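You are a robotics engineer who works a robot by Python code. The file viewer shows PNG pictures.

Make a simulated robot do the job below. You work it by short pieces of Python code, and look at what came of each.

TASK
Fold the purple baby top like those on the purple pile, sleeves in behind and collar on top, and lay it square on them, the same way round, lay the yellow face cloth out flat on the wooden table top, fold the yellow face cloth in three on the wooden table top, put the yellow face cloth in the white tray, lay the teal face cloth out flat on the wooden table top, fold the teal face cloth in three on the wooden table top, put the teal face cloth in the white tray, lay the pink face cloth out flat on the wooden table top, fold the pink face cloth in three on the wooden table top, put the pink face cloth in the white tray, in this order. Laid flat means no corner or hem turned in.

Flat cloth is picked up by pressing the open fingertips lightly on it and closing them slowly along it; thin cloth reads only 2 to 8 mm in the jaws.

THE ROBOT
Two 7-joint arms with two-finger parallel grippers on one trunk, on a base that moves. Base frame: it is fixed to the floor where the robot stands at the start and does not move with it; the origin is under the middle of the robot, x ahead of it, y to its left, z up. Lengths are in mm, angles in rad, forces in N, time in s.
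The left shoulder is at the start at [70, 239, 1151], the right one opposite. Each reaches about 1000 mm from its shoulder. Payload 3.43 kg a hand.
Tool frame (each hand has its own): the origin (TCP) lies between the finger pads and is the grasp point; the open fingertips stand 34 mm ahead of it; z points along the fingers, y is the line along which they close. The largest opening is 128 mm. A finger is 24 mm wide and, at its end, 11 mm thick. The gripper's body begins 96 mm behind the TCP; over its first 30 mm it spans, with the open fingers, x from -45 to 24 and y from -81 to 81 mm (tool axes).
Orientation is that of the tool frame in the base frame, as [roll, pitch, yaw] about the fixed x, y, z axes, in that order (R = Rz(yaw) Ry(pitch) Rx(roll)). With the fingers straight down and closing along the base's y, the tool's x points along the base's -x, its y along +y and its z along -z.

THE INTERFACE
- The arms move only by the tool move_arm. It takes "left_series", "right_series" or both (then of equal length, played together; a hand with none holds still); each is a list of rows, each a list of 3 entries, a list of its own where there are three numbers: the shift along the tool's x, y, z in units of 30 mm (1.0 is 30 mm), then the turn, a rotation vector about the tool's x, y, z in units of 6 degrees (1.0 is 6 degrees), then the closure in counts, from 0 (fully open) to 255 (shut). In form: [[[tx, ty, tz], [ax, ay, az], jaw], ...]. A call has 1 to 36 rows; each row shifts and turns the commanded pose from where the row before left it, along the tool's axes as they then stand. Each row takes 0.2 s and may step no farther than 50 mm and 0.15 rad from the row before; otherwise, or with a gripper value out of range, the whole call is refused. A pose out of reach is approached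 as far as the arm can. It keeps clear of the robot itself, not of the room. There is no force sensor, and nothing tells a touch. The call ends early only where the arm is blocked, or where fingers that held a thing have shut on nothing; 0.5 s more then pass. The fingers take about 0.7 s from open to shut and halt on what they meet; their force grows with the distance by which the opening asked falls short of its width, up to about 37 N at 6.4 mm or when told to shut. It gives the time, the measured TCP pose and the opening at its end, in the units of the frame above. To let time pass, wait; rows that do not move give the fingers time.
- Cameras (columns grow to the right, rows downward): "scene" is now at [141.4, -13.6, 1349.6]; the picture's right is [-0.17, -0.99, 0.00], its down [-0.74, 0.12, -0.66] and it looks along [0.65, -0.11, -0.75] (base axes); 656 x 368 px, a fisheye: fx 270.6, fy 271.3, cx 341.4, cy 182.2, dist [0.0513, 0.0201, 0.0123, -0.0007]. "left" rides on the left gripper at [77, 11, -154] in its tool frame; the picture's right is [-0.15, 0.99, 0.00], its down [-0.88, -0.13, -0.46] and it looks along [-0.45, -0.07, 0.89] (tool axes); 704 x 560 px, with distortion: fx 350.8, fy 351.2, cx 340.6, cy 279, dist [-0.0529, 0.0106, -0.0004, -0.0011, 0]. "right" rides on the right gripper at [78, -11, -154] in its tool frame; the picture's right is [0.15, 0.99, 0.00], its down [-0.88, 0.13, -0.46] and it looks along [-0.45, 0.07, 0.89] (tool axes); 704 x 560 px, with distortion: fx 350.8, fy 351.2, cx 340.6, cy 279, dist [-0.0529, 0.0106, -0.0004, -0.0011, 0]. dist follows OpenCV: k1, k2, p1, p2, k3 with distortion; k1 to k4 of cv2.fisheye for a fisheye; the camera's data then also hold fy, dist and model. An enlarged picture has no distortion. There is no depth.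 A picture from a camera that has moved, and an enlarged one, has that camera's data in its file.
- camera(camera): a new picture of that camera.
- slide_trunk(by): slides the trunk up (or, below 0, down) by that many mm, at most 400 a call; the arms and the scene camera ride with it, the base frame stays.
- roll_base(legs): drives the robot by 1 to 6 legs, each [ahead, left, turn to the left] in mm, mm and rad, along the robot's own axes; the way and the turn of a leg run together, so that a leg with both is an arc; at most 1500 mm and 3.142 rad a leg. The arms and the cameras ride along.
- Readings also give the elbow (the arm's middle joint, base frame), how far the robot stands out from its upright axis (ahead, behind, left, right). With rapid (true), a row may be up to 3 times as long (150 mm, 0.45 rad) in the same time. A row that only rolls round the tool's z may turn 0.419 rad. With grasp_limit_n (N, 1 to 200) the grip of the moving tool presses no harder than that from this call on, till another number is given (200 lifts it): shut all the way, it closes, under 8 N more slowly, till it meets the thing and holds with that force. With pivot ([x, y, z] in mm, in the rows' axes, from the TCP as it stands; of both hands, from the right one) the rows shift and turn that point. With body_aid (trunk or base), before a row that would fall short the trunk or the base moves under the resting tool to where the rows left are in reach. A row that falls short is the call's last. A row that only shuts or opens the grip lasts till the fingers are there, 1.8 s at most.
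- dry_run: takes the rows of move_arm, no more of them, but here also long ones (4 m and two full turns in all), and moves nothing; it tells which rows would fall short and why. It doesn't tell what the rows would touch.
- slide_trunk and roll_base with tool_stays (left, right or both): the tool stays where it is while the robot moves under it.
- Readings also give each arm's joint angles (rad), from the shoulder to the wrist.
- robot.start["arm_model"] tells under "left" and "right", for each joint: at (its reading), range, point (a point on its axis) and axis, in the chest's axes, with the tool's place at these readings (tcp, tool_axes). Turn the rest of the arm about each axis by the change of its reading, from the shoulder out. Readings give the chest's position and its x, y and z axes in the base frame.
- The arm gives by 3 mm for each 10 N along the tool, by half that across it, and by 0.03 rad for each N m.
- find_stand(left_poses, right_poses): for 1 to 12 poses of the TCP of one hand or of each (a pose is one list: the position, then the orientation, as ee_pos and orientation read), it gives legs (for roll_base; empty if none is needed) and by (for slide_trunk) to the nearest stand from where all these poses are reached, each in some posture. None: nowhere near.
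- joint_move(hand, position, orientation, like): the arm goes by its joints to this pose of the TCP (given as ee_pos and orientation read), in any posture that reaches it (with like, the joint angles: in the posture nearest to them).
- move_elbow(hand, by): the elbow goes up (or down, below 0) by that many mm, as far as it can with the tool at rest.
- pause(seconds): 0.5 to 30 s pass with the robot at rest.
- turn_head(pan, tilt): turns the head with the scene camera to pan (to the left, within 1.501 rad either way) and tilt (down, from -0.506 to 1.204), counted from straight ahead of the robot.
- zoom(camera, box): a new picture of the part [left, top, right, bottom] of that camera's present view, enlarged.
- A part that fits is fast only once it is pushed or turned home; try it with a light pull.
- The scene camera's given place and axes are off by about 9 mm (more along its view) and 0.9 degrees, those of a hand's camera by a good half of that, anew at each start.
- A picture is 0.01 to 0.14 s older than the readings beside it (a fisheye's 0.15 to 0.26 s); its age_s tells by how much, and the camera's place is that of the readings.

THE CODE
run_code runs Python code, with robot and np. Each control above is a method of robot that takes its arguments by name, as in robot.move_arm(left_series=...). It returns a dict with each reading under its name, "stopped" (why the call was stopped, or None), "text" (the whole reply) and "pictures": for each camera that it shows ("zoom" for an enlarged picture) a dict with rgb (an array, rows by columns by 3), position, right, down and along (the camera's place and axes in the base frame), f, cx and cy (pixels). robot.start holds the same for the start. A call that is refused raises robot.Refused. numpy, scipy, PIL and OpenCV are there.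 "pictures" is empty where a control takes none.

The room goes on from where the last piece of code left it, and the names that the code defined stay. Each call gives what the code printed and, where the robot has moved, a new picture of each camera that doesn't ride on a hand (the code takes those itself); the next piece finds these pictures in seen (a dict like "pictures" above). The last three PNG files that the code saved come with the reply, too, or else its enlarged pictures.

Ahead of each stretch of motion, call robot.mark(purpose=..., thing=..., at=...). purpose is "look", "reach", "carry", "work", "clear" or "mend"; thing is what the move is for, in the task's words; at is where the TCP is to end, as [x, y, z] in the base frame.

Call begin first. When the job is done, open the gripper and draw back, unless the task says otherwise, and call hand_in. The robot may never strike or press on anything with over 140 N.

Request:
begin()

```text
The code runs in /workdir/runs/start0.
time: 0.0
left_ee_pos: [615.3, 326.6, 1089.8]
left_orientation: [-3.14, 0.0, -3.14]
left_finger_gap: 128.0
left_joint angles: [2.012, 0.845, -1.761, 1.635, -1.274, 1.693, -2.358]
left_elbow: [352.0, 538.0, 1277.0]
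right_ee_pos: [504.1, -136.3, 997.0]
right_orientation: [3.142, -0.002, 3.141]
right_finger_gap: 128.0
right_joint angles: [1.677, 0.63, -1.461, 2.084, -1.412, 1.677, -1.674]
right_elbow: [433.0, -466.0, 1194.0]
trunk travel left (down, up): [-632.0, 308.0]
robot x, y, heading: [0.4, 0.6, 0.0]
stands out: [670.0, 300.0, 620.0, 540.0]
chest position: [4.8, 0.5, 1151.1]
chest axes: [[1.0, 0.0001, -0.0042], [-0.0001, 1.0, -0.0006], [0.0042, 0.0006, 1.0]]
head pan, tilt: [-0.166, 0.845]
at 0 s; pictures: scene
```

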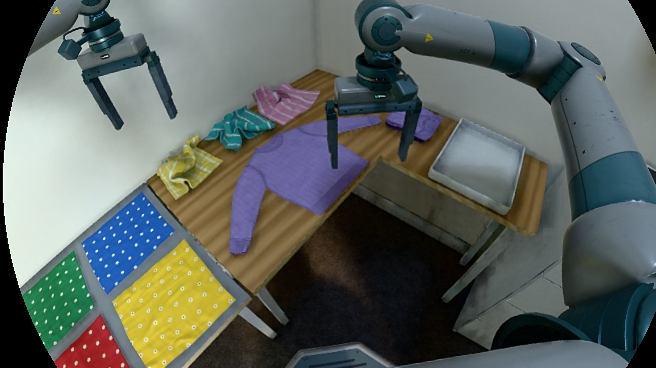

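```python
import json
s=robot.start
print(s.keys())
for k,v in s.items():
    if k not in('pictures','text'): print(k,v)
p=s['pictures']['scene']
print({k:v for k,v in p.items() if k!='rgb'})
from PIL import Image
def save(p,name,scale=1):
    im=Image.fromarray(p['rgb'])
    if scale!=1: im=im.resize((int(im.width*scale),int(im.height*scale)),Image.LANCZOS)
    im.save(name)
r=robot.zoom(camera='scene',box=[140,50,420,280]); z1=r['pictures']['zoom']; save(z1,'z1.png'); print(r['text'])
print({k:v for k,v in z1.items() if k!='rgb'},z1['rgb'].shape)
L=robot.camera(camera='left')['pictures']['left']; save(L,'l.png')
R=robot.camera(camera='right')['pictures']['right']; save(R,'r.png')
print({k:v for k,v in R.items() if k!='rgb'})
```

```text
dict_keys(['stopped', 'text', 'time', 'left_ee_pos', 'left_orientation', 'left_finger_gap', 'left_joint angles', 'left_elbow', 'right_ee_pos', 'right_orientation', 'right_finger_gap', 'right_joint angles', 'right_elbow', 'trunk travel left (down, up)', 'robot x, y, heading', 'stands out', 'chest position', 'chest axes', 'head pan, tilt', 'pictures', 'arm_model'])
stopped None
time 0.0
left_ee_pos [615.3, 326.6, 1089.8]
left_orientation [-3.14, 0.0, -3.14]
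left_finger_gap 128.0
left_joint angles [2.012, 0.845, -1.761, 1.635, -1.274, 1.693, -2.358]
left_elbow [352.0, 538.0, 1277.0]
right_ee_pos [504.1, -136.3, 997.0]
right_orientation [3.142, -0.002, 3.141]
right_finger_gap 128.0
right_joint angles [1.677, 0.63, -1.461, 2.084, -1.412, 1.677, -1.674]
right_elbow [433.0, -466.0, 1194.0]
trunk travel left (down, up) [-632.0, 308.0]
robot x, y, heading [0.4, 0.6, 0.0]
stands out [670.0, 300.0, 620.0, 540.0]
chest position [4.8, 0.5, 1151.1]
chest axes [[1.0, 0.0001, -0.0042], [-0.0001, 1.0, -0.0006], [0.0042, 0.0006, 1.0]]
head pan, tilt [-0.166, 0.845]
arm_model {'left': {'at': [2.01167, 0.84439, -1.76034, 1.63485, -1.27409, 1.6921, -2.35864], 'range': [[-1.15192, 2.96706], [-0.40143, 2.56563], [-2.56563, 2.56563], [0.03491, 2.51327], [-2.86234, 2.86234], [-2.00713, 2.00713], [-3.00197, 3.00197]], 'point': [[65.2, 162.7, 0.7], [65.2, 238.8, 0.8], [142.2, 334.9, 37.6], [346.2, 537.7, 128.2], [443.1, 485.4, 151.5], [604.3, 325.5, 180.6], [604.7, 325.4, 125.6]], 'axis': [[0.0, -1.0, -0.0006], [-0.4305, -0.0005, 0.9026], [-0.5994, -0.7475, -0.2863], [0.2956, 0.1257, -0.947], [-0.7039, 0.6989, -0.127], [0.7041, 0.7101, 0.0054], [-0.008, 0.0004, 1.0]], 'slides': [False, False, False, False, False, False, False], 'tcp': [606.1, 325.4, -55.4], 'tool_axes': [[-1.0, -0.0017, -0.008], [-0.0017, 1.0, -0.0004], [0.008, -0.0004, -1.0]]}, 'right': {'at': [1.67779, 0.63076, -1.46067, 2.08427, -1.41215, 1.67796, -1.67429], 'range': [[-1.15192, 2.96706], [-0.40143, 2.56563], [-2.56563, 2.56563], [0.03491, 2.51327], [-2.86234, 2.86234], [-2.00713, 2.00713], [-3.00197, 3.00197]], 'point': [[65.2, -163.9, 0.5], [65.2, -240.1, 0.5], [168.3, -315.9, 12.0], [427.6, -466.6, 44.5], [470.6, -364.0, 61.5], [494.1, -137.6, 86.3], [494.5, -137.6, 31.3]], 'axis':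 [[0.0, -1.0, -0.0006], [0.111, 0.0005, -0.9938], [0.8026, -0.5898, 0.0893], [-0.1748, -0.0894, 0.9805], [0.1026, 0.9888, 0.1084], [-0.9946, 0.1039, -0.0068], [0.0069, 0.0007, -1.0]], 'slides': [False, False, False, False, False, False, False], 'tcp': [495.7, -137.5, -149.7], 'tool_axes': [[-1.0, 0.0006, -0.0069], [0.0006, 1.0, 0.0007], [0.0069, 0.0007, -1.0]]}}
{'position': array([ 141.4,  -13.6, 1349.6]), 'right': array([-0.1655, -0.9862,  0.0012]), 'down': array([-0.7402,  0.1234, -0.6609]), 'along': array([ 0.6517, -0.1103, -0.7504]), 'f': 270.6, 'cx': 341.4, 'cy': 182.2, 'fy': 271.3, 'dist': array([ 0.0513,  0.0201,  0.0123, -0.0007]), 'model': 'fisheye', 'age_s': 0.205}
1.92 times; it has an f, cx and cy of its own
{'position': array([ 141.4,  -13.6, 1349.6]), 'right': array([-0.1655, -0.9862,  0.0012]), 'down': array([-0.7402,  0.1234, -0.6609]), 'along': array([ 0.6517, -0.1103, -0.7504]), 'f': 519.0, 'cx': 490.3, 'cy': 373.6, 'age_s': 0.205} (656, 656, 3)
{'position': array([ 426.8, -147.6, 1151.6]), 'right': array([-1.458e-01,  9.893e-01, -1.000e-04]), 'down': array([0.8813, 0.13  , 0.4544]), 'along': array([ 0.4496,  0.0662, -0.8908]), 'f': 350.8, 'cx': 340.6, 'cy': 279.0, 'fy': 351.2, 'dist': array([-0.0529,  0.0106, -0.0004, -0.0011,  0.    ]), 'model': 'radial', 'age_s': 0.042}
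at 0 s; pictures: z1.png, l.png, r.png
```

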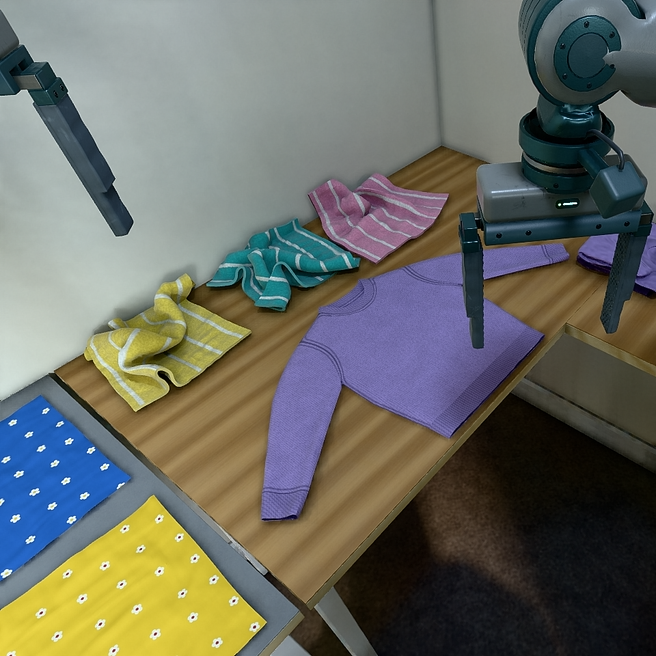

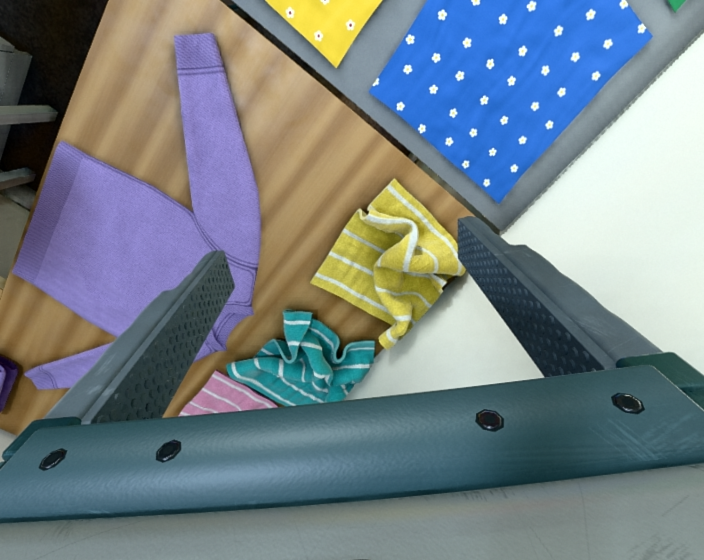

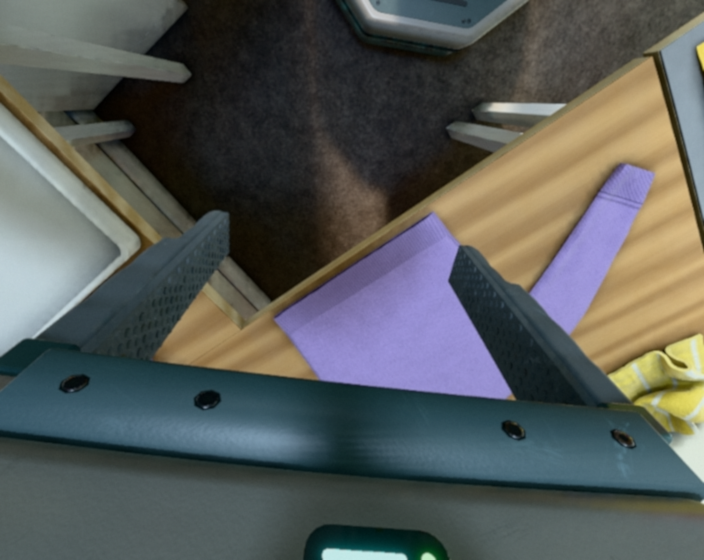

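```python
import cv2
from scipy.spatial.transform import Rotation as Rot
from PIL import ImageDraw
def Rcam(p): return np.array([p['right'],p['down'],p['along']],float)
def Km(p): return np.array([[p['f'],0,p['cx']],[0,p.get('fy',p['f']),p['cy']],[0,0,1.]])
def rays(p,uv):
    uv=np.array(uv,float).reshape(-1,1,2)
    m=p.get('model')
    if m=='fisheye': n=cv2.fisheye.undistortPoints(uv,Km(p),np.array(p['dist'],float))
    elif m=='radial': n=cv2.undistortPointsIter(uv,Km(p),np.array(p['dist'],float),None,None,(3,50,1e-9))
    else: n=(uv-[p['cx'],p['cy']])/p['f']
    n=n.reshape(-1,2); d=np.c_[n,np.ones(len(n))]@Rcam(p)
    return d/np.linalg.norm(d,axis=1,keepdims=True)
def hit(p,uv,z):
    d=rays(p,uv); o=np.array(p['position'],float)
    return o+d*((z-o[2])/d[:,2])[:,None]
def proj(p,X):
    X=np.array(X,float).reshape(-1,3); c=(X-p['position'])@Rcam(p).T
    m=p.get('model')
    z=np.maximum(c[:,2],1e-6); x=c[:,0]/z; y=c[:,1]/z
    fy=p.get('fy',p['f'])
    if m=='fisheye':
        rr=np.hypot(c[:,0],c[:,1])+1e-9; th=np.arctan2(rr,c[:,2]); k=p['dist']
        td=th*(1+k[0]*th**2+k[1]*th**4+k[2]*th**6+k[3]*th**8)
        x=c[:,0]/rr*td; y=c[:,1]/rr*td
    elif m=='radial':
        k=p['dist']; r2=np.minimum(x*x+y*y,1e3); s=1+k[0]*r2+k[1]*r2**2+k[4]*r2**3
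        x,y=x*s+2*k[2]*x*y+k[3]*(r2+2*x*x), y*s+k[2]*(r2+2*y*y)+2*k[3]*x*y
    return np.c_[p['f']*x+p['cx'],fy*y+p['cy']]
def tri(obs):
    A=np.zeros((3,3));b=np.zeros(3);Ls=[]
    for p,uv in obs:
        d=rays(p,uv)[0];o=np.array(p['position'],float);M=np.eye(3)-np.outer(d,d);A+=M;b+=M@o;Ls.append((M,o))
    X=np.linalg.solve(A,b)
    return X.round(1),[round(float(np.linalg.norm(M@(X-o))),1) for M,o in Ls]
S0=s['pictures']['scene']
print('cuff L a',tri([(z1,(262,519)),(L,(217,34)),(R,(655,173))]))
print('cuff L b',tri([(z1,(298,517)),(L,(175,35)),(R,(622,164))]))
print('hem L',tri([(z1,(449,436)),(L,(60,141)),(R,(434,212))]))
print('hem R',tri([(z1,(544,336)),(L,(13,272)),(R,(275,319))]))
print('yellow corner',tri([(z1,(251,331)),(L,(311,282))]))
print('yellow mat',tri([(z1,(153,495)),(L,(336,68))]))
r=robot.zoom(camera='scene',box=[370,80,470,180]); z2=r['pictures']['zoom']; save(z2,'z2.png')
r=robot.zoom(camera='scene',box=[400,90,570,260]); z3=r['pictures']['zoom']; save(z3,'z3.png')
```

```text
cuff L a (array([447.8, 205.3, 775.5]), [9.4, 4.2, 9.3])
cuff L b (array([442.8, 160.6, 779.6]), [8.1, 3.1, 7.7])
hem L (array([526.1, -26.4, 779.8]), [8.8, 3.4, 8.4])
hem R (array([ 688.6, -191.9,  781.4]), [6.8, 2.0, 6.1])
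yellow corner (array([769.8, 256.9, 789.9]), [4.6, 4.6])
yellow mat (array([504.1, 335.5, 787.1]), [2.1, 2.1])
at 0 s; pictures: z2.png, z3.png
```

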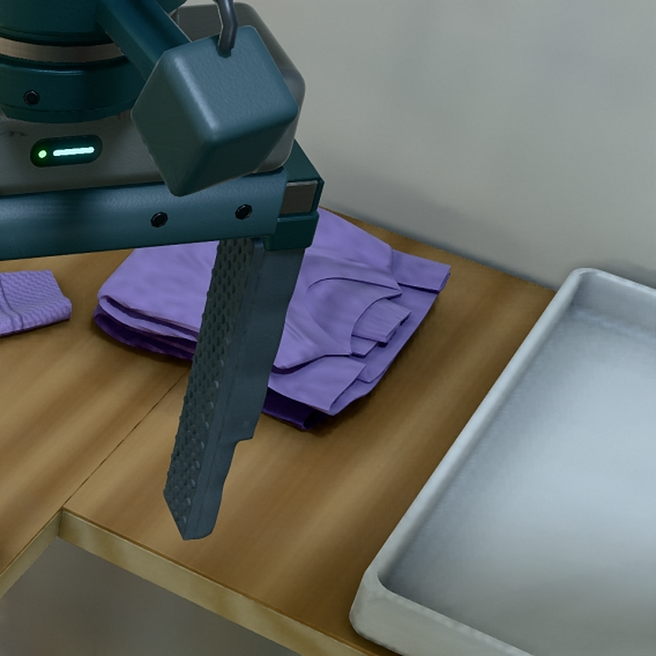

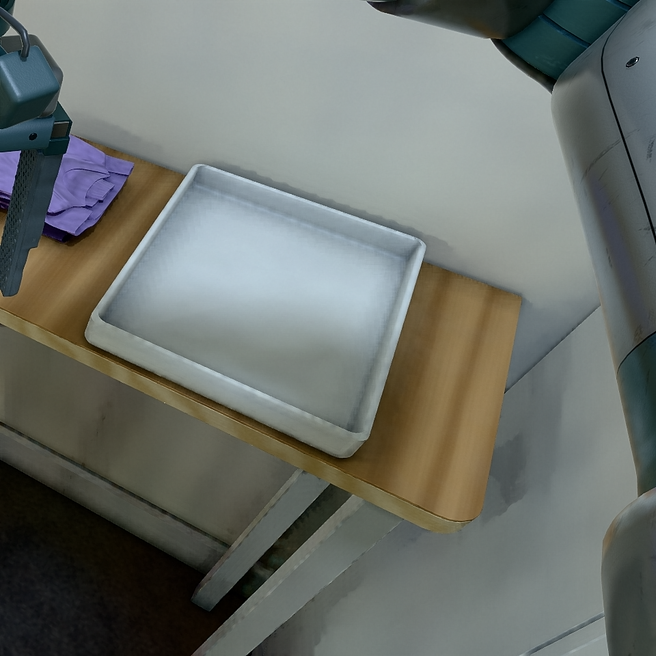

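```python
def ortho(p,x0,x1,y0,y1,z,sc=1.0,grid=50,name=None,M=None):
    # picture: up = +x, left = +y  (in the frame M: 2x3 affine from plan frame to base, optional)
    H=int((x1-x0)*sc);W=int((y1-y0)*sc)
    xs=x1-(np.arange(H)+.5)/sc; ys=y1-(np.arange(W)+.5)/sc
    X,Y=np.meshgrid(xs,ys,indexing='ij')
    P=np.c_[X.ravel(),Y.ravel()]
    if M is not None: P=P@M[:,:2].T+M[:,2]
    P=np.c_[P,np.full(len(P),z)]
    uv=proj(p,P); c=(P-p['position'])@np.array(p['along'])
    uv[c<1]=-10
    im=cv2.remap(p['rgb'],uv[:,0].reshape(H,W).astype('f4'),uv[:,1].reshape(H,W).astype('f4'),cv2.INTER_CUBIC)
    raw=im.copy()
    if grid:
        I=Image.fromarray(im).convert('RGBA');O=Image.new('RGBA',I.size,(0,0,0,0));d=ImageDraw.Draw(O)
        for x in np.arange(np.ceil(x0/grid)*grid,x1+1,grid):
            v=(x1-x)*sc; d.line([(0,v),(W,v)],fill=(255,255,255,70)); d.text((2,v-11),str(int(x)),fill=(255,0,0,255))
        for y in np.arange(np.ceil(y0/grid)*grid,y1+1,grid):
            u=(y1-y)*sc; d.line([(u,0),(u,H)],fill=(255,255,255,70)); d.text((u+2,2),str(int(y)),fill=(255,0,0,255))
        im=np.array(Image.alpha_composite(I,O).convert('RGB'))
    if name: Image.fromarray(im).save(name)
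    return raw
ortho(S0,150,1250,-850,550,782,0.8,100,'o.png')
r=robot.zoom(camera='scene',box=[382,96,446,160]); z2=r['pictures']['zoom']; save(z2,'z2.png',1.5)
r=robot.zoom(camera='scene',box=[225,100,385,260]); z4=r['pictures']['zoom']; save(z4,'z4.png',1.5)
```

```text
at 0 s; pictures: o.png, z2.png, z4.png
```

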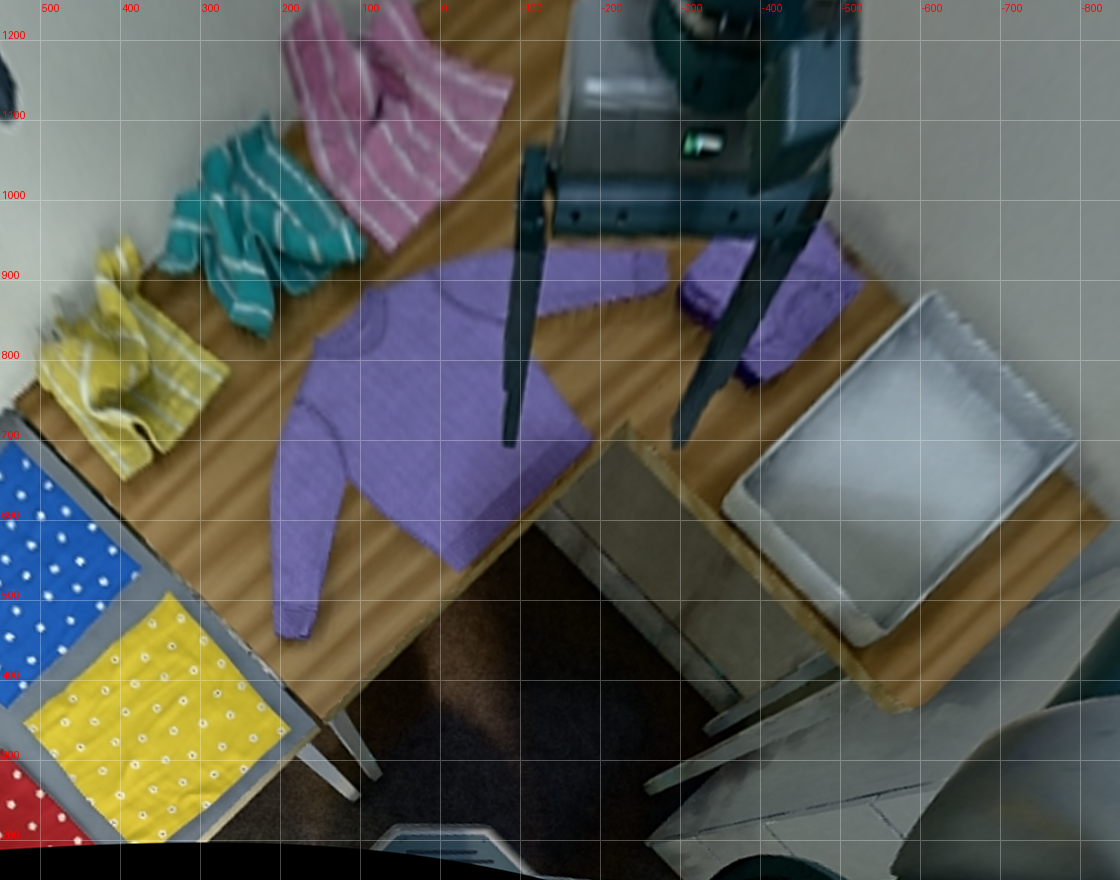

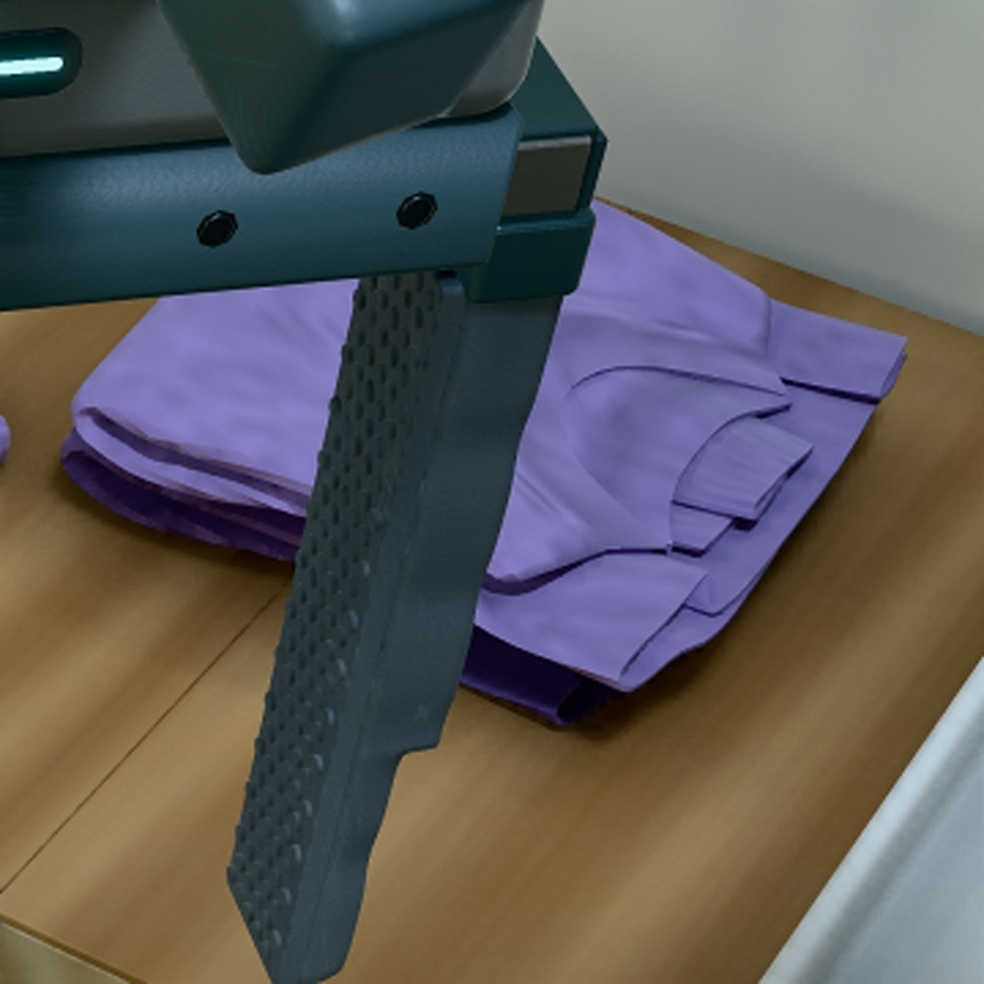

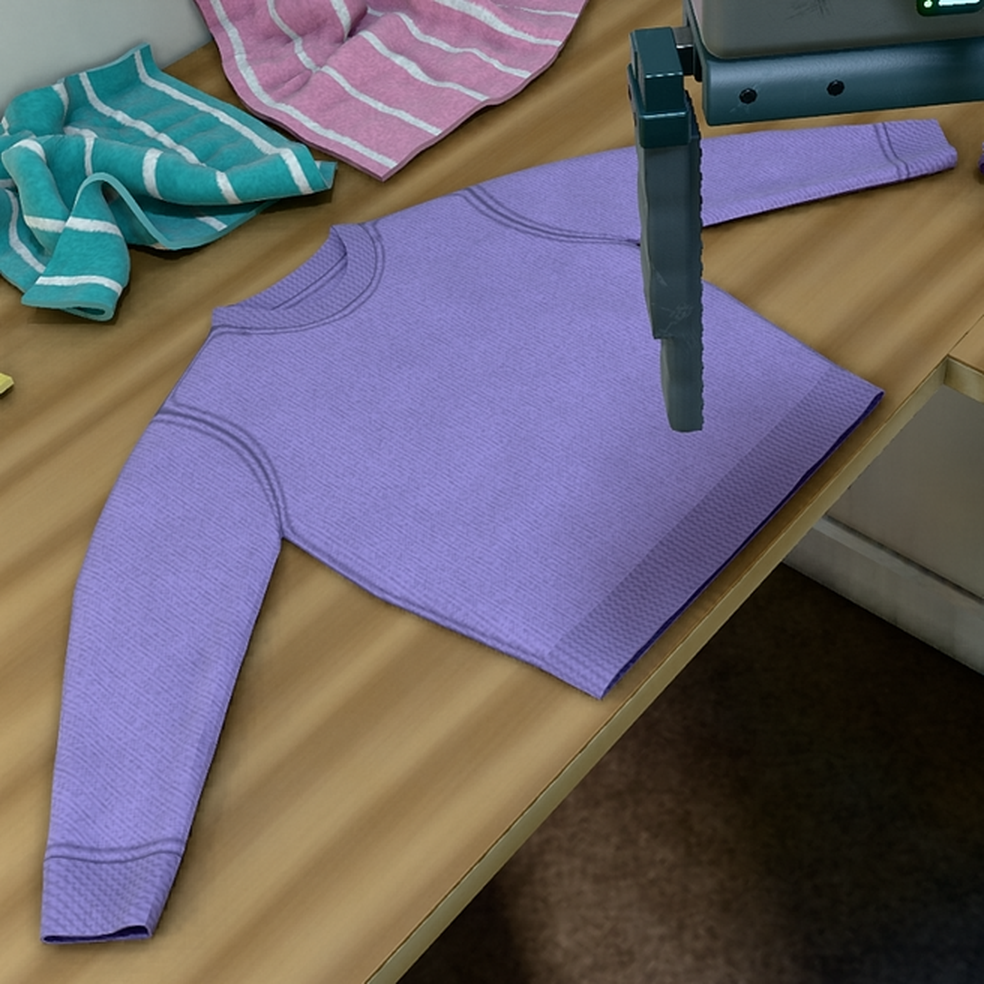

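```python
r=robot.zoom(camera='scene',box=[255,115,305,165]); z5=r['pictures']['zoom']; save(z5,'z5.png',1.5); print(r['text'])
r=robot.zoom(camera='left',box=[170,250,290,370]); z6=r['pictures']['zoom']; save(z6,'z6.png',1.3); print(r['text'])
r=robot.zoom(camera='scene',box=[140,60,340,210]); z7=r['pictures']['zoom']; save(z7,'z7.png',1.5); print(r['text'])
```

```text
9.04 times; it has an f, cx and cy of its own
4.64 times; it has an f, cx and cy of its own
2.61 times; it has an f, cx and cy of its own
at 0 s; pictures: z5.png, z6.png, z7.png
```

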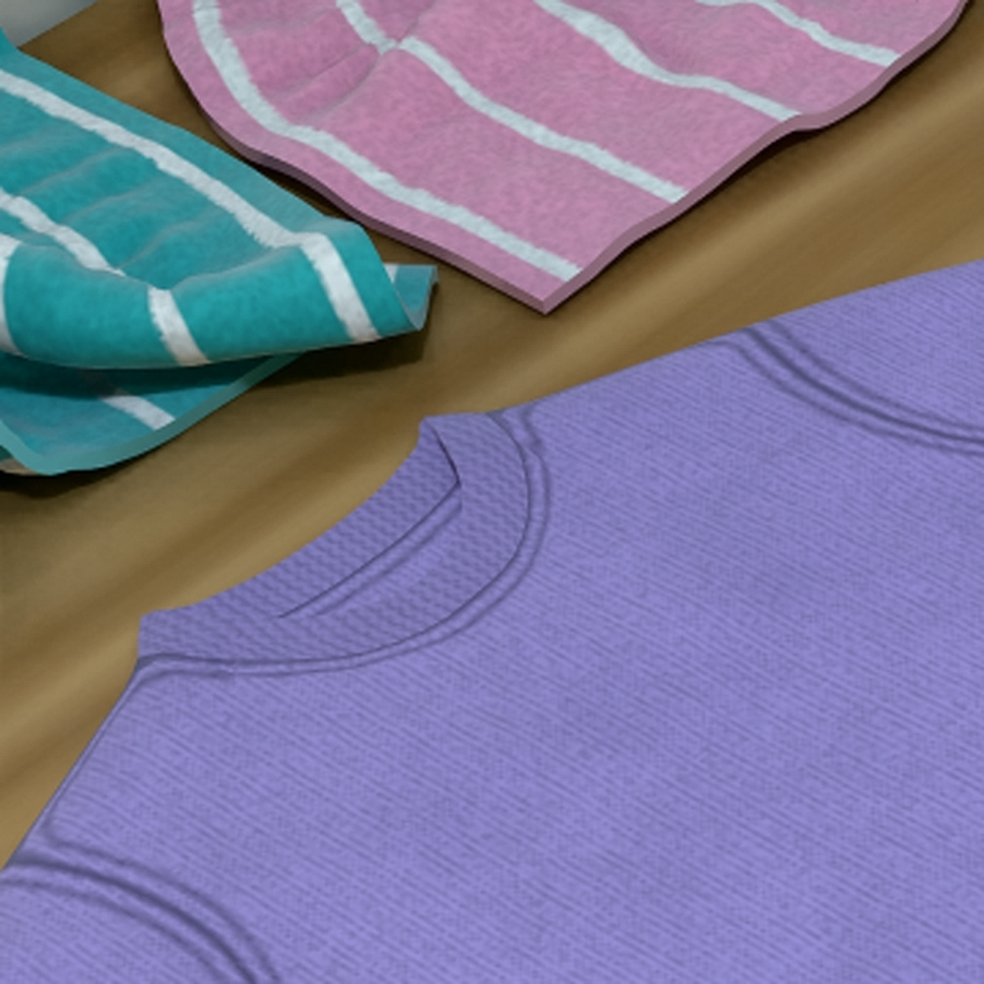

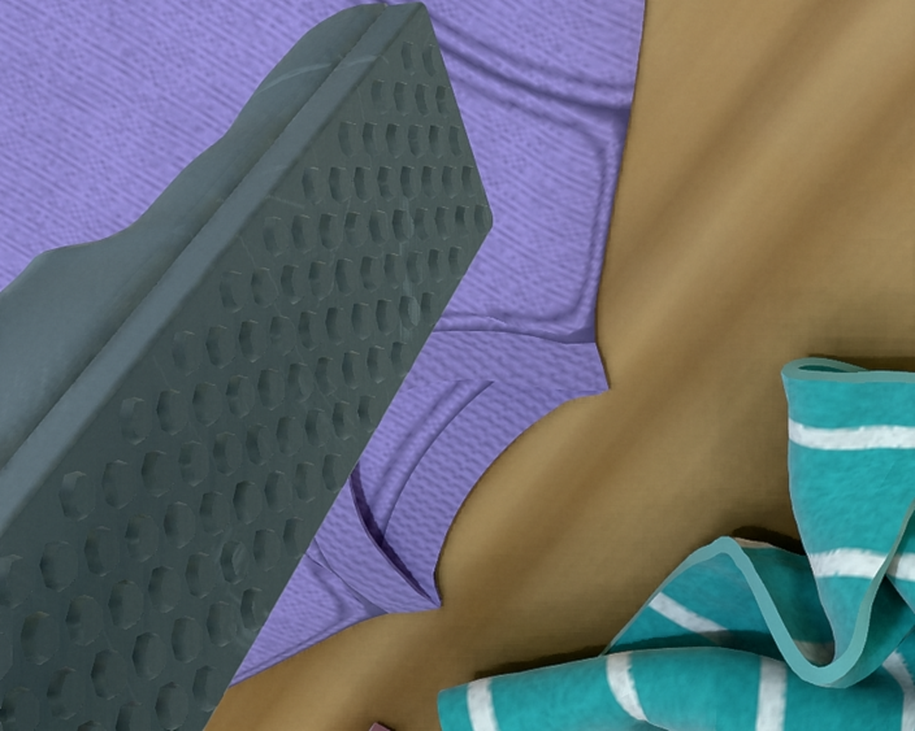

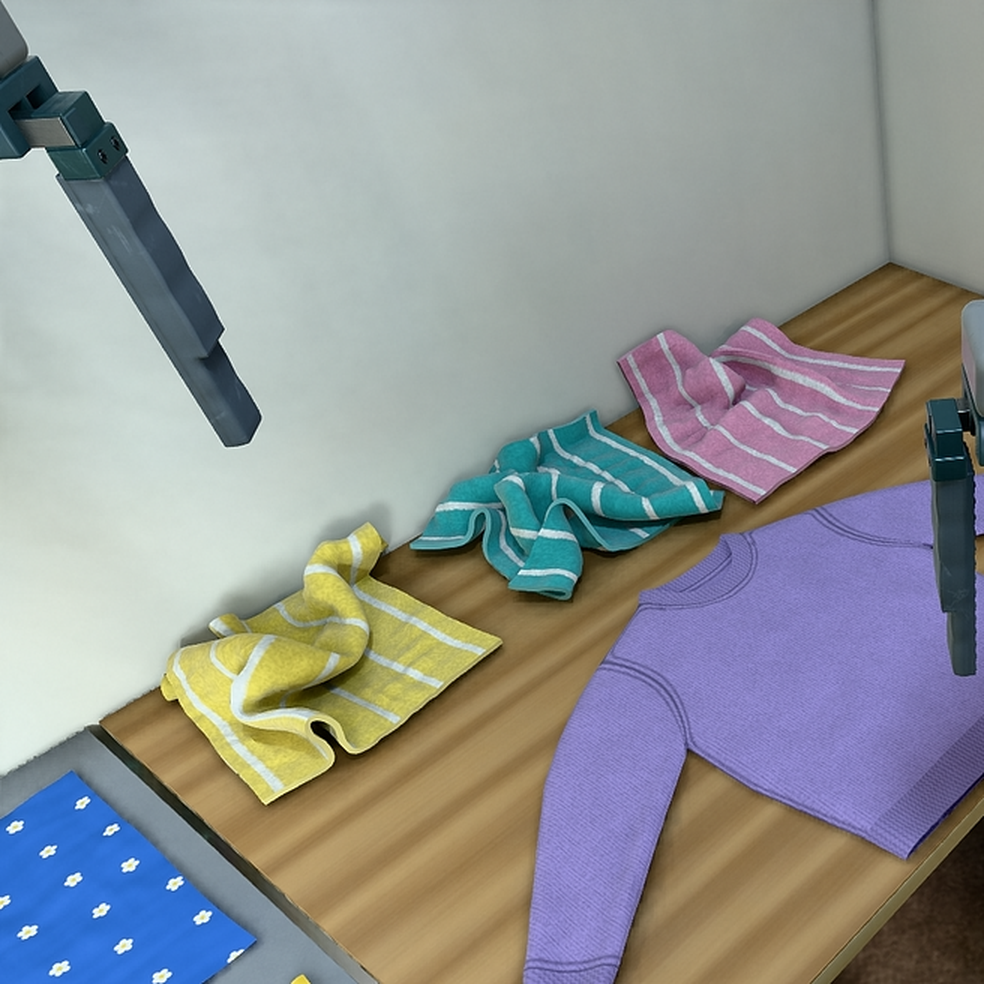

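```python
print('leg foot1',tri([(S0,(272,335)),(R,(476,112))]), hit(R,(476,112),0), hit(S0,(272,335),0))
print('leg foot2',tri([(S0,(286,322)),(R,(450,130))]), hit(R,(450,130),0), hit(S0,(286,322),0))
print('leg foot3',tri([(S0,(445,300)),(R,(188,73))]), hit(R,(188,73),0), hit(S0,(445,300),0))
print('leg foot4',tri([(S0,(463,262)),(R,(130,129))]), hit(R,(130,129),0), hit(S0,(463,262),0))
print('base1',tri([(S0,(360,343)),(R,(366,35))]))
print('base2',tri([(S0,(299,351)),(R,(455,46))]))
print('inner corner',tri([(S0,(380,155)),(R,(241,329))]))
print('left front corner',tri([(z1,(310,606)),(R,(652,54))]))
r=robot.zoom(camera='scene',box=[230,230,470,368]); save(r['pictures']['zoom'],'a.png',1.3)
r=robot.zoom(camera='right',box=[280,0,600,200]); save(r['pictures']['zoom'],'b.png',1.3)
import inspect
print([m for m in dir(robot) if not m.startswith('_')])
```

```text
leg foot1 (array([397.2, 258. ,  35.4]), [11.7, 11.7]) [[390.39262348 259.76370208   0.        ]] [[410.69105449 275.89227373   0.        ]]
leg foot2 (array([455.1, 190.9,  36.2]), [7.0, 7.0]) [[452.31854939 195.4698743    0.        ]] [[467.89002894 202.71241258   0.        ]]
leg foot3 (array([ 412.1, -566.4,   82.2]), [2.7, 2.7]) [[ 411.61095997 -595.44070025    0.        ]] [[ 429.3345344  -605.32633534    0.        ]]
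leg foot4 (array([ 574.2, -726.6,  104.2]), [2.7, 2.7]) [[ 588.9404536  -780.87939659    0.        ]] [[ 610.53493139 -789.62977514    0.        ]]
base1 (array([ 284.6, -111.7,  235.6]), [0.0, 0.0])
base2 (array([281.2, 106.9, 235.5]), [19.2, 19.2])
inner corner (array([ 667.3, -218.1,  834.6]), [6.2, 6.2])
left front corner (array([342.1, 137.7, 782.3]), [5.5, 5.5])
['Refused', 'start']
at 0 s; pictures: a.png, b.png
```

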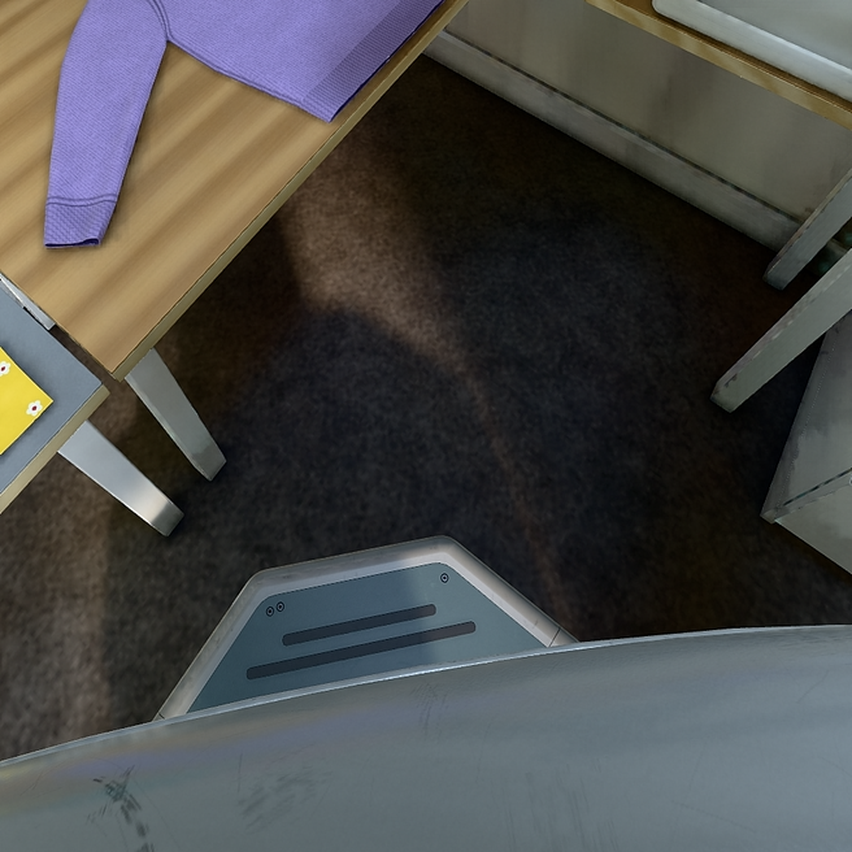

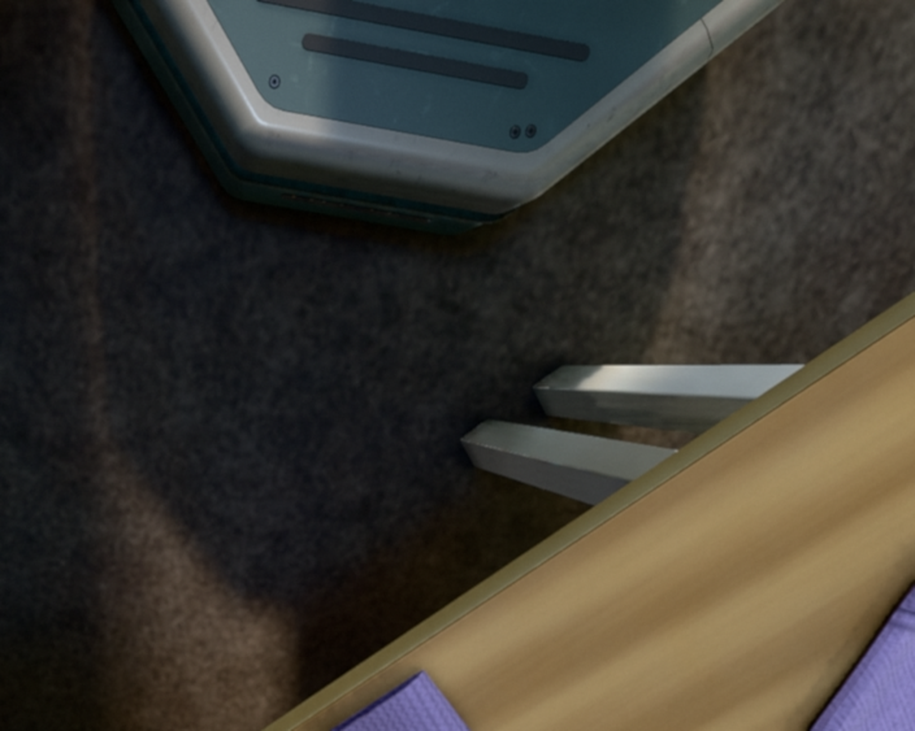

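```python
C=np.sqrt(.5)
def ab(P):
    P=np.array(P,float); Q=P.copy(); Q[...,0]=C*(P[...,0]+P[...,1]); Q[...,1]=C*(-P[...,0]+P[...,1]); return Q
def xy(P):
    P=np.array(P,float); Q=P.copy(); Q[...,0]=C*(P[...,0]-P[...,1]); Q[...,1]=C*(P[...,0]+P[...,1]); return Q
np.set_printoptions(precision=1,suppress=True,linewidth=150)
print(tri([(S0,(453,330)),(R,(187,7))]))
print('grey floor corner',ab(hit(S0,(453,330),0)),ab(hit(R,(187,7),0)), ab(hit(R,(95,108),0)))
print('wing',ab(hit(z3,[(521,297),(135,157),(470,520),(0,312)],782)))
print('room corner',ab(hit(z1,[(442,146),(52,373),(310,600),(566,323)],782)))
r=robot.zoom(camera='scene',box=[430,150,656,368]); save(r['pictures']['zoom'],'a.png',1.3)
r=robot.zoom(camera='right',box=[0,0,300,300]); save(r['pictures']['zoom'],'b.png',1.3)
r=robot.dry_run(right_series=[[[0,0,1],[0,0,0],0]]); print(r)
```

```text
(array([ 262.6, -563.2,   74.6]), [1.5, 1.5])
grey floor corner [[-229.  -610.6    0. ]] [[-242.4 -597.2    0. ]] [[ -241.  -1007.1     0. ]]
wing [[ -171.9 -1013.4   782. ]
 [  260.4 -1023.8   782. ]
 [ -161.5  -677.3   782. ]
 [  272.6  -668.    782. ]]
room corner [[  891.1 -1036.9   782. ]
 [  900.3  -147.    782. ]
 [  350.1  -148.3   782. ]
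 [  344.1  -674.9   782. ]]
{'stopped': None, 'text': 'every row is in reach', 'every row is in reach': '', 'pictures': {}}
at 0 s; pictures: scene, a.png, b.png
```

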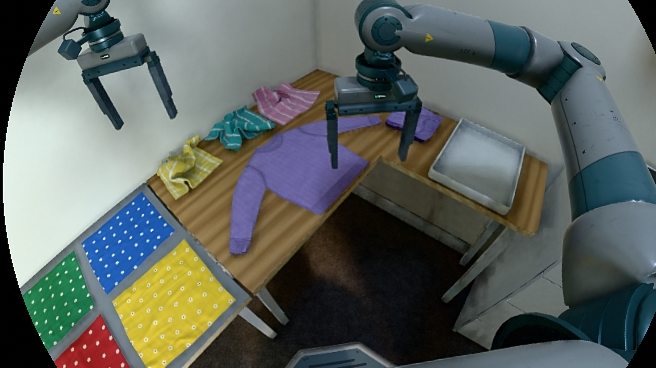

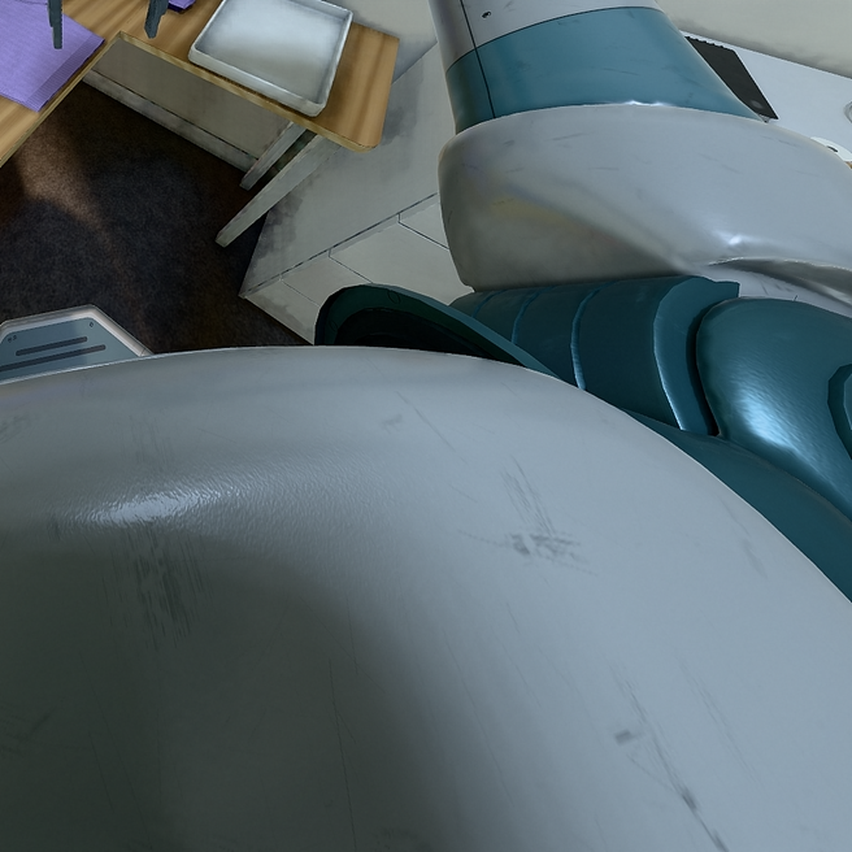

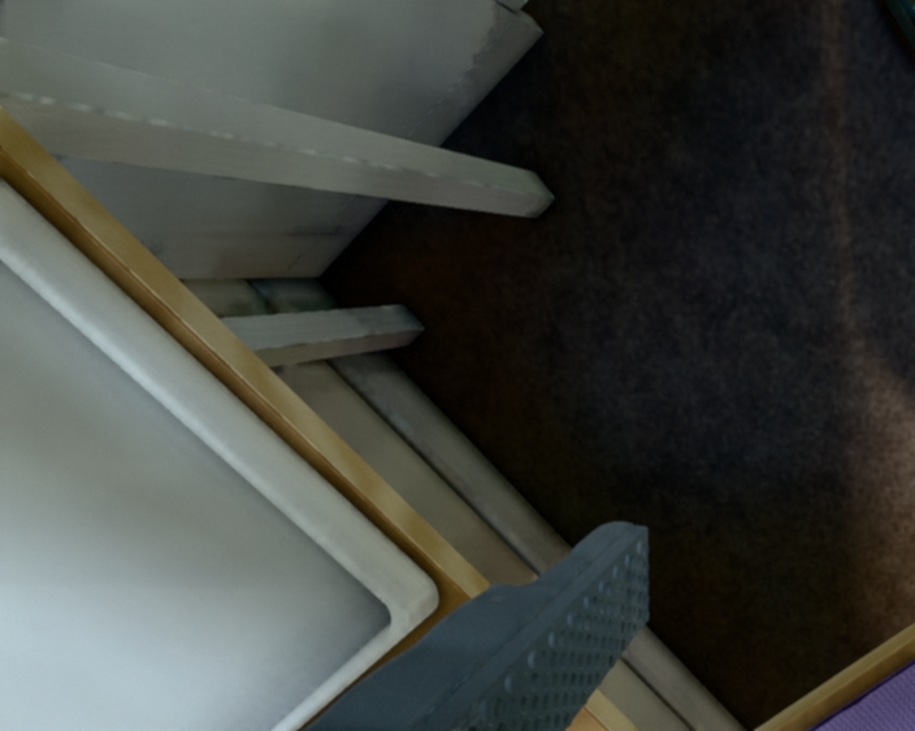

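```python
zz=r if False else None
pz=robot.zoom(camera='scene',box=[430,150,656,368])['pictures']['zoom']
for uv in [(690/1.3,33/1.3),(850/1.3,80/1.3)]:
    d=ab(rays(pz,uv)[0]); o=ab(pz['position']); print('drawer top back edge',o+d*((-1010-o[1])/d[1]))
AM=s['arm_model']
def fk(h,q,full=False):
    m=AM[h]; R=np.eye(3); t=np.zeros(3); pts=[];axs=[]
    for i in range(7):
        p=np.array(m['point'][i]); a=np.array(m['axis'][i]); a=a/np.linalg.norm(a)
        pts.append(R@p+t); axs.append(R@a)
        Ri=Rot.from_rotvec(a*(q[i]-m['at'][i])).as_matrix()
        t=R@(p-Ri@p)+t; R=R@Ri
    P=R@np.array(m['tcp'])+t; T=R@np.array(m['tool_axes']).T
    return (P,T,np.array(pts),np.array(axs)) if full else (P,T)
def ik(h,P,T,q0,ez=None,it=200):
    q=np.array(q0,float); rg=np.array(AM[h]['range'])
    for k in range(it):
        p,t,pts,axs=fk(h,q,True)
        e=np.r_[(P-p)/300,Rot.from_matrix(T@t.T).as_rotvec()]
        J=np.r_[np.cross(axs,p-pts).T/300,axs.T]
        n=np.linalg.norm(e)
        if n>0.15: e=e*0.15/n
        Jp=J.T@np.linalg.inv(J@J.T+1e-4*np.eye(6)); dq=Jp@e
        de=0
        if ez is not None:
            Je=np.zeros(7); Je[:3]=np.cross(axs[:3],pts[3]-pts[:3])[:,2]/300
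            N=np.eye(7)-Jp@J; g=N@Je; de=np.clip((ez-pts[3][2])/300,-.05,.05); dq+=g*de/(g@g+1e-2)
        q=np.clip(q+dq,rg[:,0]+.03,rg[:,1]-.03)
        if n<1e-3 and abs(de)<3e-3: break
    p,t,pts,axs=fk(h,q,True)
    return q,np.linalg.norm(P-p),np.linalg.norm(Rot.from_matrix(T@t.T).as_rotvec()),pts
Rz=lambda a:Rot.from_euler('z',a,degrees=True).as_matrix()
RAB=Rz(45)
def ori(yaw=0,tilt=0,tdir=0):
    # table frame: yaw 0 = tool y along +b, camera toward -a; fingers lean by tilt toward direction tdir (deg, 0=+a, 90=+b)
    T=Rz(yaw)@np.diag([-1.,1,-1])
    d=np.array([np.cos(np.radians(tdir)),np.sin(np.radians(tdir)),0])
    return Rot.from_rotvec(np.cross([0,0,-1.],d)*np.radians(tilt)).as_matrix()@T
def test(stand,h,poses,ez=None):
    a,b,hd,zc=stand; Rb=Rz(hd-45); q=AM[h]['at']
    for P,T in poses:
        Pc=Rb.T@(np.array(P,float)-[a,b,zc])-[5,0,0]; q,e,er,pts=ik(h,Pc,Rb.T@T,q,ez)
        print(h,np.array(P),'err %.0f %.2f'%(e,er),'elbow',Rb@(pts[3]+[5,0,0])+[a,b,zc],np.round(q,1))
st=(50,-285,0,1151)
Z=815
test(st,'right',[((365,-590,Z),ori(0)),((365,-700,1250),ori(0)),((365,-370,Z),ori(0,30,-90)),((650,-510,Z),ori(-90)),((365,-510,Z),ori(-90)),((420,-970,1000),ori(-90)),((260,-970,Z+30),ori(-90)),((50,-860,Z+30),ori(-45))])
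test(st,'left',[((640,-590,Z),ori(0)),((640,-700,1250),ori(0)),((640,-370,Z),ori(0,30,-90)),((650,-390,Z),ori(-90)),((365,-390,Z),ori(-90)),((420,-850,1000),ori(-90)),((260,-850,Z+30),ori(-90)),((150,-860,Z+30),ori(-45))])
```

```text
drawer top back edge [ -457.5 -1010.    958.1]
drawer top back edge [ -613.8 -1010.    953.9]
right [ 365 -590  815] err 0 0.00 elbow [ 161.3 -858.7 1077.3] [ 1.4  0.3 -1.7  2.1 -1.8  1.5 -2.1]
right [ 365 -700 1250] err 0 0.00 elbow [ 100.6 -851.2 1339.1] [ 2.   0.4 -1.3  1.6 -1.1  2.  -2.5]
right [ 365 -370  815] err 56 0.12 elbow [ 325.6 -638.8 1051.7] [ 1.3 -0.4 -1.8  1.9 -1.8  2.  -1.5]
right [ 650 -510  815] err 24 0.03 elbow [ 329.  -640.7 1069.5] [ 1.3 -0.4 -1.5  0.8 -1.8  1.5 -1.1]
right [ 365 -510  815] err 0 0.00 elbow [ 206.2 -807.4 1023.3] [ 1.3  0.1 -1.6  2.1 -1.9  1.7 -0.4]
right [ 420 -970 1000] err 0 0.00 elbow [  95.2 -900.4 1172.8] [ 1.6  0.5 -1.4  1.1 -1.6  1.8 -1.7]
right [ 260 -970  845] err 0 0.00 elbow [ -75.6 -929.7 1090.9] [ 1.4  0.9 -1.4  1.6 -1.7  1.6 -1.6]
right [  50 -860  845] err 0 0.00 elbow [-285.4 -875.  1121.4] [ 1.3  1.4 -1.5  2.3 -1.7  1.5 -2.2]
left [ 640 -590  815] err 0 0.00 elbow [ 684.3 -273.4 1161.2] [ 1.6  0.6 -1.9  1.6 -1.5  1.2 -1.3]
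left [ 640 -700 1250] err 0 0.00 elbow [ 563.9 -393.6 1364.8] [ 2.1  0.2 -1.7  0.8 -1.2  1.9 -1.7]
left [ 640 -370  815] err 0 0.00 elbow [ 630.5   65.1 1136.6] [ 1.5  1.4 -2.   2.2 -1.9  0.7 -1.5]
left [ 650 -390  815] err 0 0.00 elbow [ 688.   -74.1 1165.6] [ 1.7  1.1 -2.   2.1 -1.7  1.2 -2.9]
left [ 365 -390  815] err 69 0.17 elbow [ 682.3 -276.6 1119.6] [ 1.5  0.6 -2.   2.5 -2.   1.4 -1.8]
left [ 420 -850 1000] err 0 0.00 elbow [ 498.2 -521.2 1225.7] [ 1.8 -0.1 -1.7  1.  -1.4  1.6 -2.8]
left [ 260 -850  845] err 0 0.00 elbow [ 429.8 -563.8 1141.1] [ 1.6 -0.3 -1.8  1.1 -1.5  1.4 -2.5]
left [ 150 -860  845] err 96 0.13 elbow [ 408.  -567.9 1093.8] [ 1.4 -0.4 -1.6  1.  -1.7  1.5 -1.6]
at 0 s; pictures: 018_zoom.png
```

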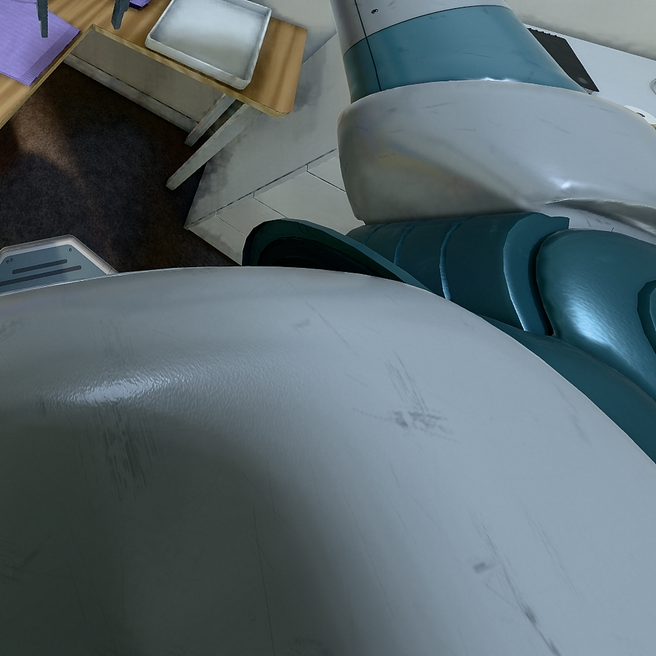

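```python
ST=dict(s)
def upd(r):
    for k,v in r.items():
        if k not in('pictures','text'): ST[k]=v
    return r
def pose(h):
    P=ab(ST[h+'_ee_pos']); T=RAB.T@Rot.from_euler('xyz',ST[h+'_orientation']).as_matrix(); return P,T
def show():
    x,y,hd=ST['robot x, y, heading']
    print('t',ST['time'],'stop',ST['stopped'],'stand',ab([x,y]),'hd %.1f'%np.degrees(hd),'chest z',ST['chest position'][2])
    for h in('left','right'):
        P,T=pose(h); print(h,P,'z-ax',np.round(T[:,2],2).tolist(),'y-ax',np.round(T[:,1],2).tolist(),'gap',ST[h+'_finger_gap'],'elbow',ab(ST[h+'_elbow']),'q',np.round(ST[h+'_joint angles'],2).tolist())
def drive(a,b,hd,**kw):
    x,y,h0=ST['robot x, y, heading']; d=xy([a,b])-[x,y]; th=np.radians(hd)-h0
    d=Rz(-np.degrees(h0))[:2,:2]@d
    V=np.eye(2) if abs(th)<1e-4 else np.array([[np.sin(th),-(1-np.cos(th))],[1-np.cos(th),np.sin(th)]])/th
    u=np.linalg.solve(V,d)
    return upd(robot.roll_base(legs=[[float(u[0]),float(u[1]),float(th)]],**kw))
def mark(p,t,at): robot.mark(purpose=p,thing=t,at=[float(v) for v in xy(at)])
st=(20,-260,20,1151)
test(st,'right',[((365,-590,Z),ori(0)),((365,-700,1250),ori(0)),((365,-340,Z),ori(0,30,-90)),((650,-480,Z),ori(-90)),((365,-480,Z),ori(-90))])
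test(st,'left',[((640,-590,Z),ori(0)),((640,-700,1250),ori(0,20,-60)),((640,-340,Z),ori(0,30,-90)),((650,-360,Z),ori(-90)),((365,-360,Z),ori(-90))])
mark('reach','purple baby top',(419,-596,997))
r=drive(20,-260,20); print(r['text']); show()
```

```text
right [ 365 -590  815] err 0 0.00 elbow [ 189.3 -877.2 1082.3] [ 1.4  0.7 -1.7  2.2 -1.8  1.5 -2. ]
right [ 365 -700 1250] err 0 0.00 elbow [ 114.4 -871.4 1337.2] [ 2.2  0.8 -1.5  1.8 -1.   2.  -2.4]
right [ 365 -340  815] err 0 0.00 elbow [ 411.  -518.8 1174.9] [ 1.7 -0.3 -2.   1.9 -1.5  1.6 -1.3]
right [ 650 -480  815] err 0 0.00 elbow [ 381.3 -665.7 1138.9] [ 1.6  0.  -1.9  1.2 -1.5  1.3 -0.9]
right [ 365 -480  815] err 0 0.00 elbow [ 305.3 -789.4 1173.9] [ 1.7  0.4 -2.   2.3 -1.8  1.2 -0.1]
left [ 640 -590  815] err 0 0.00 elbow [ 565.5 -271.2 1135.6] [ 1.6  0.  -1.9  1.  -1.4  1.3 -1.7]
left [ 640 -700 1250] err 0 0.00 elbow [ 441.2 -362.7 1338.5] [ 2.1 -0.3 -1.6  0.4 -1.3  1.6 -2. ]
left [ 640 -340  815] err 0 0.00 elbow [ 578.1   95.5 1117.9] [ 1.5  0.9 -1.8  1.9 -1.7  0.8 -1.7]
left [ 650 -360  815] err 0 0.18 elbow [ 612.9  -42.2 1160.4] [ 1.6  0.6 -1.9  1.7 -1.6  1.2 -3. ]
left [ 365 -360  815] err 0 0.00 elbow [ 608.1 -145.1 1146.3] [ 1.6  0.3 -1.9  2.4 -1.8  1.3 -2.2]
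time: 2.6
left_ee_pos: [664.6, 342.9, 1089.9]
left_orientation: [-3.14, -0.002, -2.796]
left_finger_gap: 128.0
left_joint angles: [2.011, 0.845, -1.761, 1.634, -1.274, 1.693, -2.358]
left_elbow: [345.0, 453.0, 1277.0]
right_ee_pos: [716.2, -130.5, 997.4]
right_orientation: [-3.14, -0.002, -2.798]
right_finger_gap: 128.0
right_joint angles: [1.679, 0.632, -1.461, 2.084, -1.41, 1.679, -1.676]
right_elbow: [761.0, -465.0, 1194.0]
trunk travel left (down, up): [-632.0, 308.0]
robot x, y, heading: [198.0, -175.1, 0.346]
stands out: [670.0, 300.0, 620.0, 540.0]
chest position: [200.0, -170.0, 1151.1]
chest axes: [[0.9412, 0.3379, -0.0039], [-0.3379, 0.9412, -0.0007], [0.0035, 0.002, 1.0]]
head pan, tilt: [-0.166, 0.845]
t 2.6 stop None stand [  16.2 -263.8] hd 19.8 chest z 1151.1
left [ 712.4 -227.5 1089.9] z-ax [-0.0, -0.0, -1.0] y-ax [0.43, 0.9, -0.0] gap 128.0 elbow [ 564.3   76.4 1277. ] q [2.01, 0.84, -1.76, 1.63, -1.27, 1.69, -2.36]
right [ 414.2 -598.7  997.4] z-ax [-0.0, -0.0, -1.0] y-ax [0.43, 0.9, -0.0] gap 128.0 elbow [ 209.3 -866.9 1194. ] q [1.68, 0.63, -1.46, 2.08, -1.41, 1.68, -1.68]
at 3 s; pictures: scene
```

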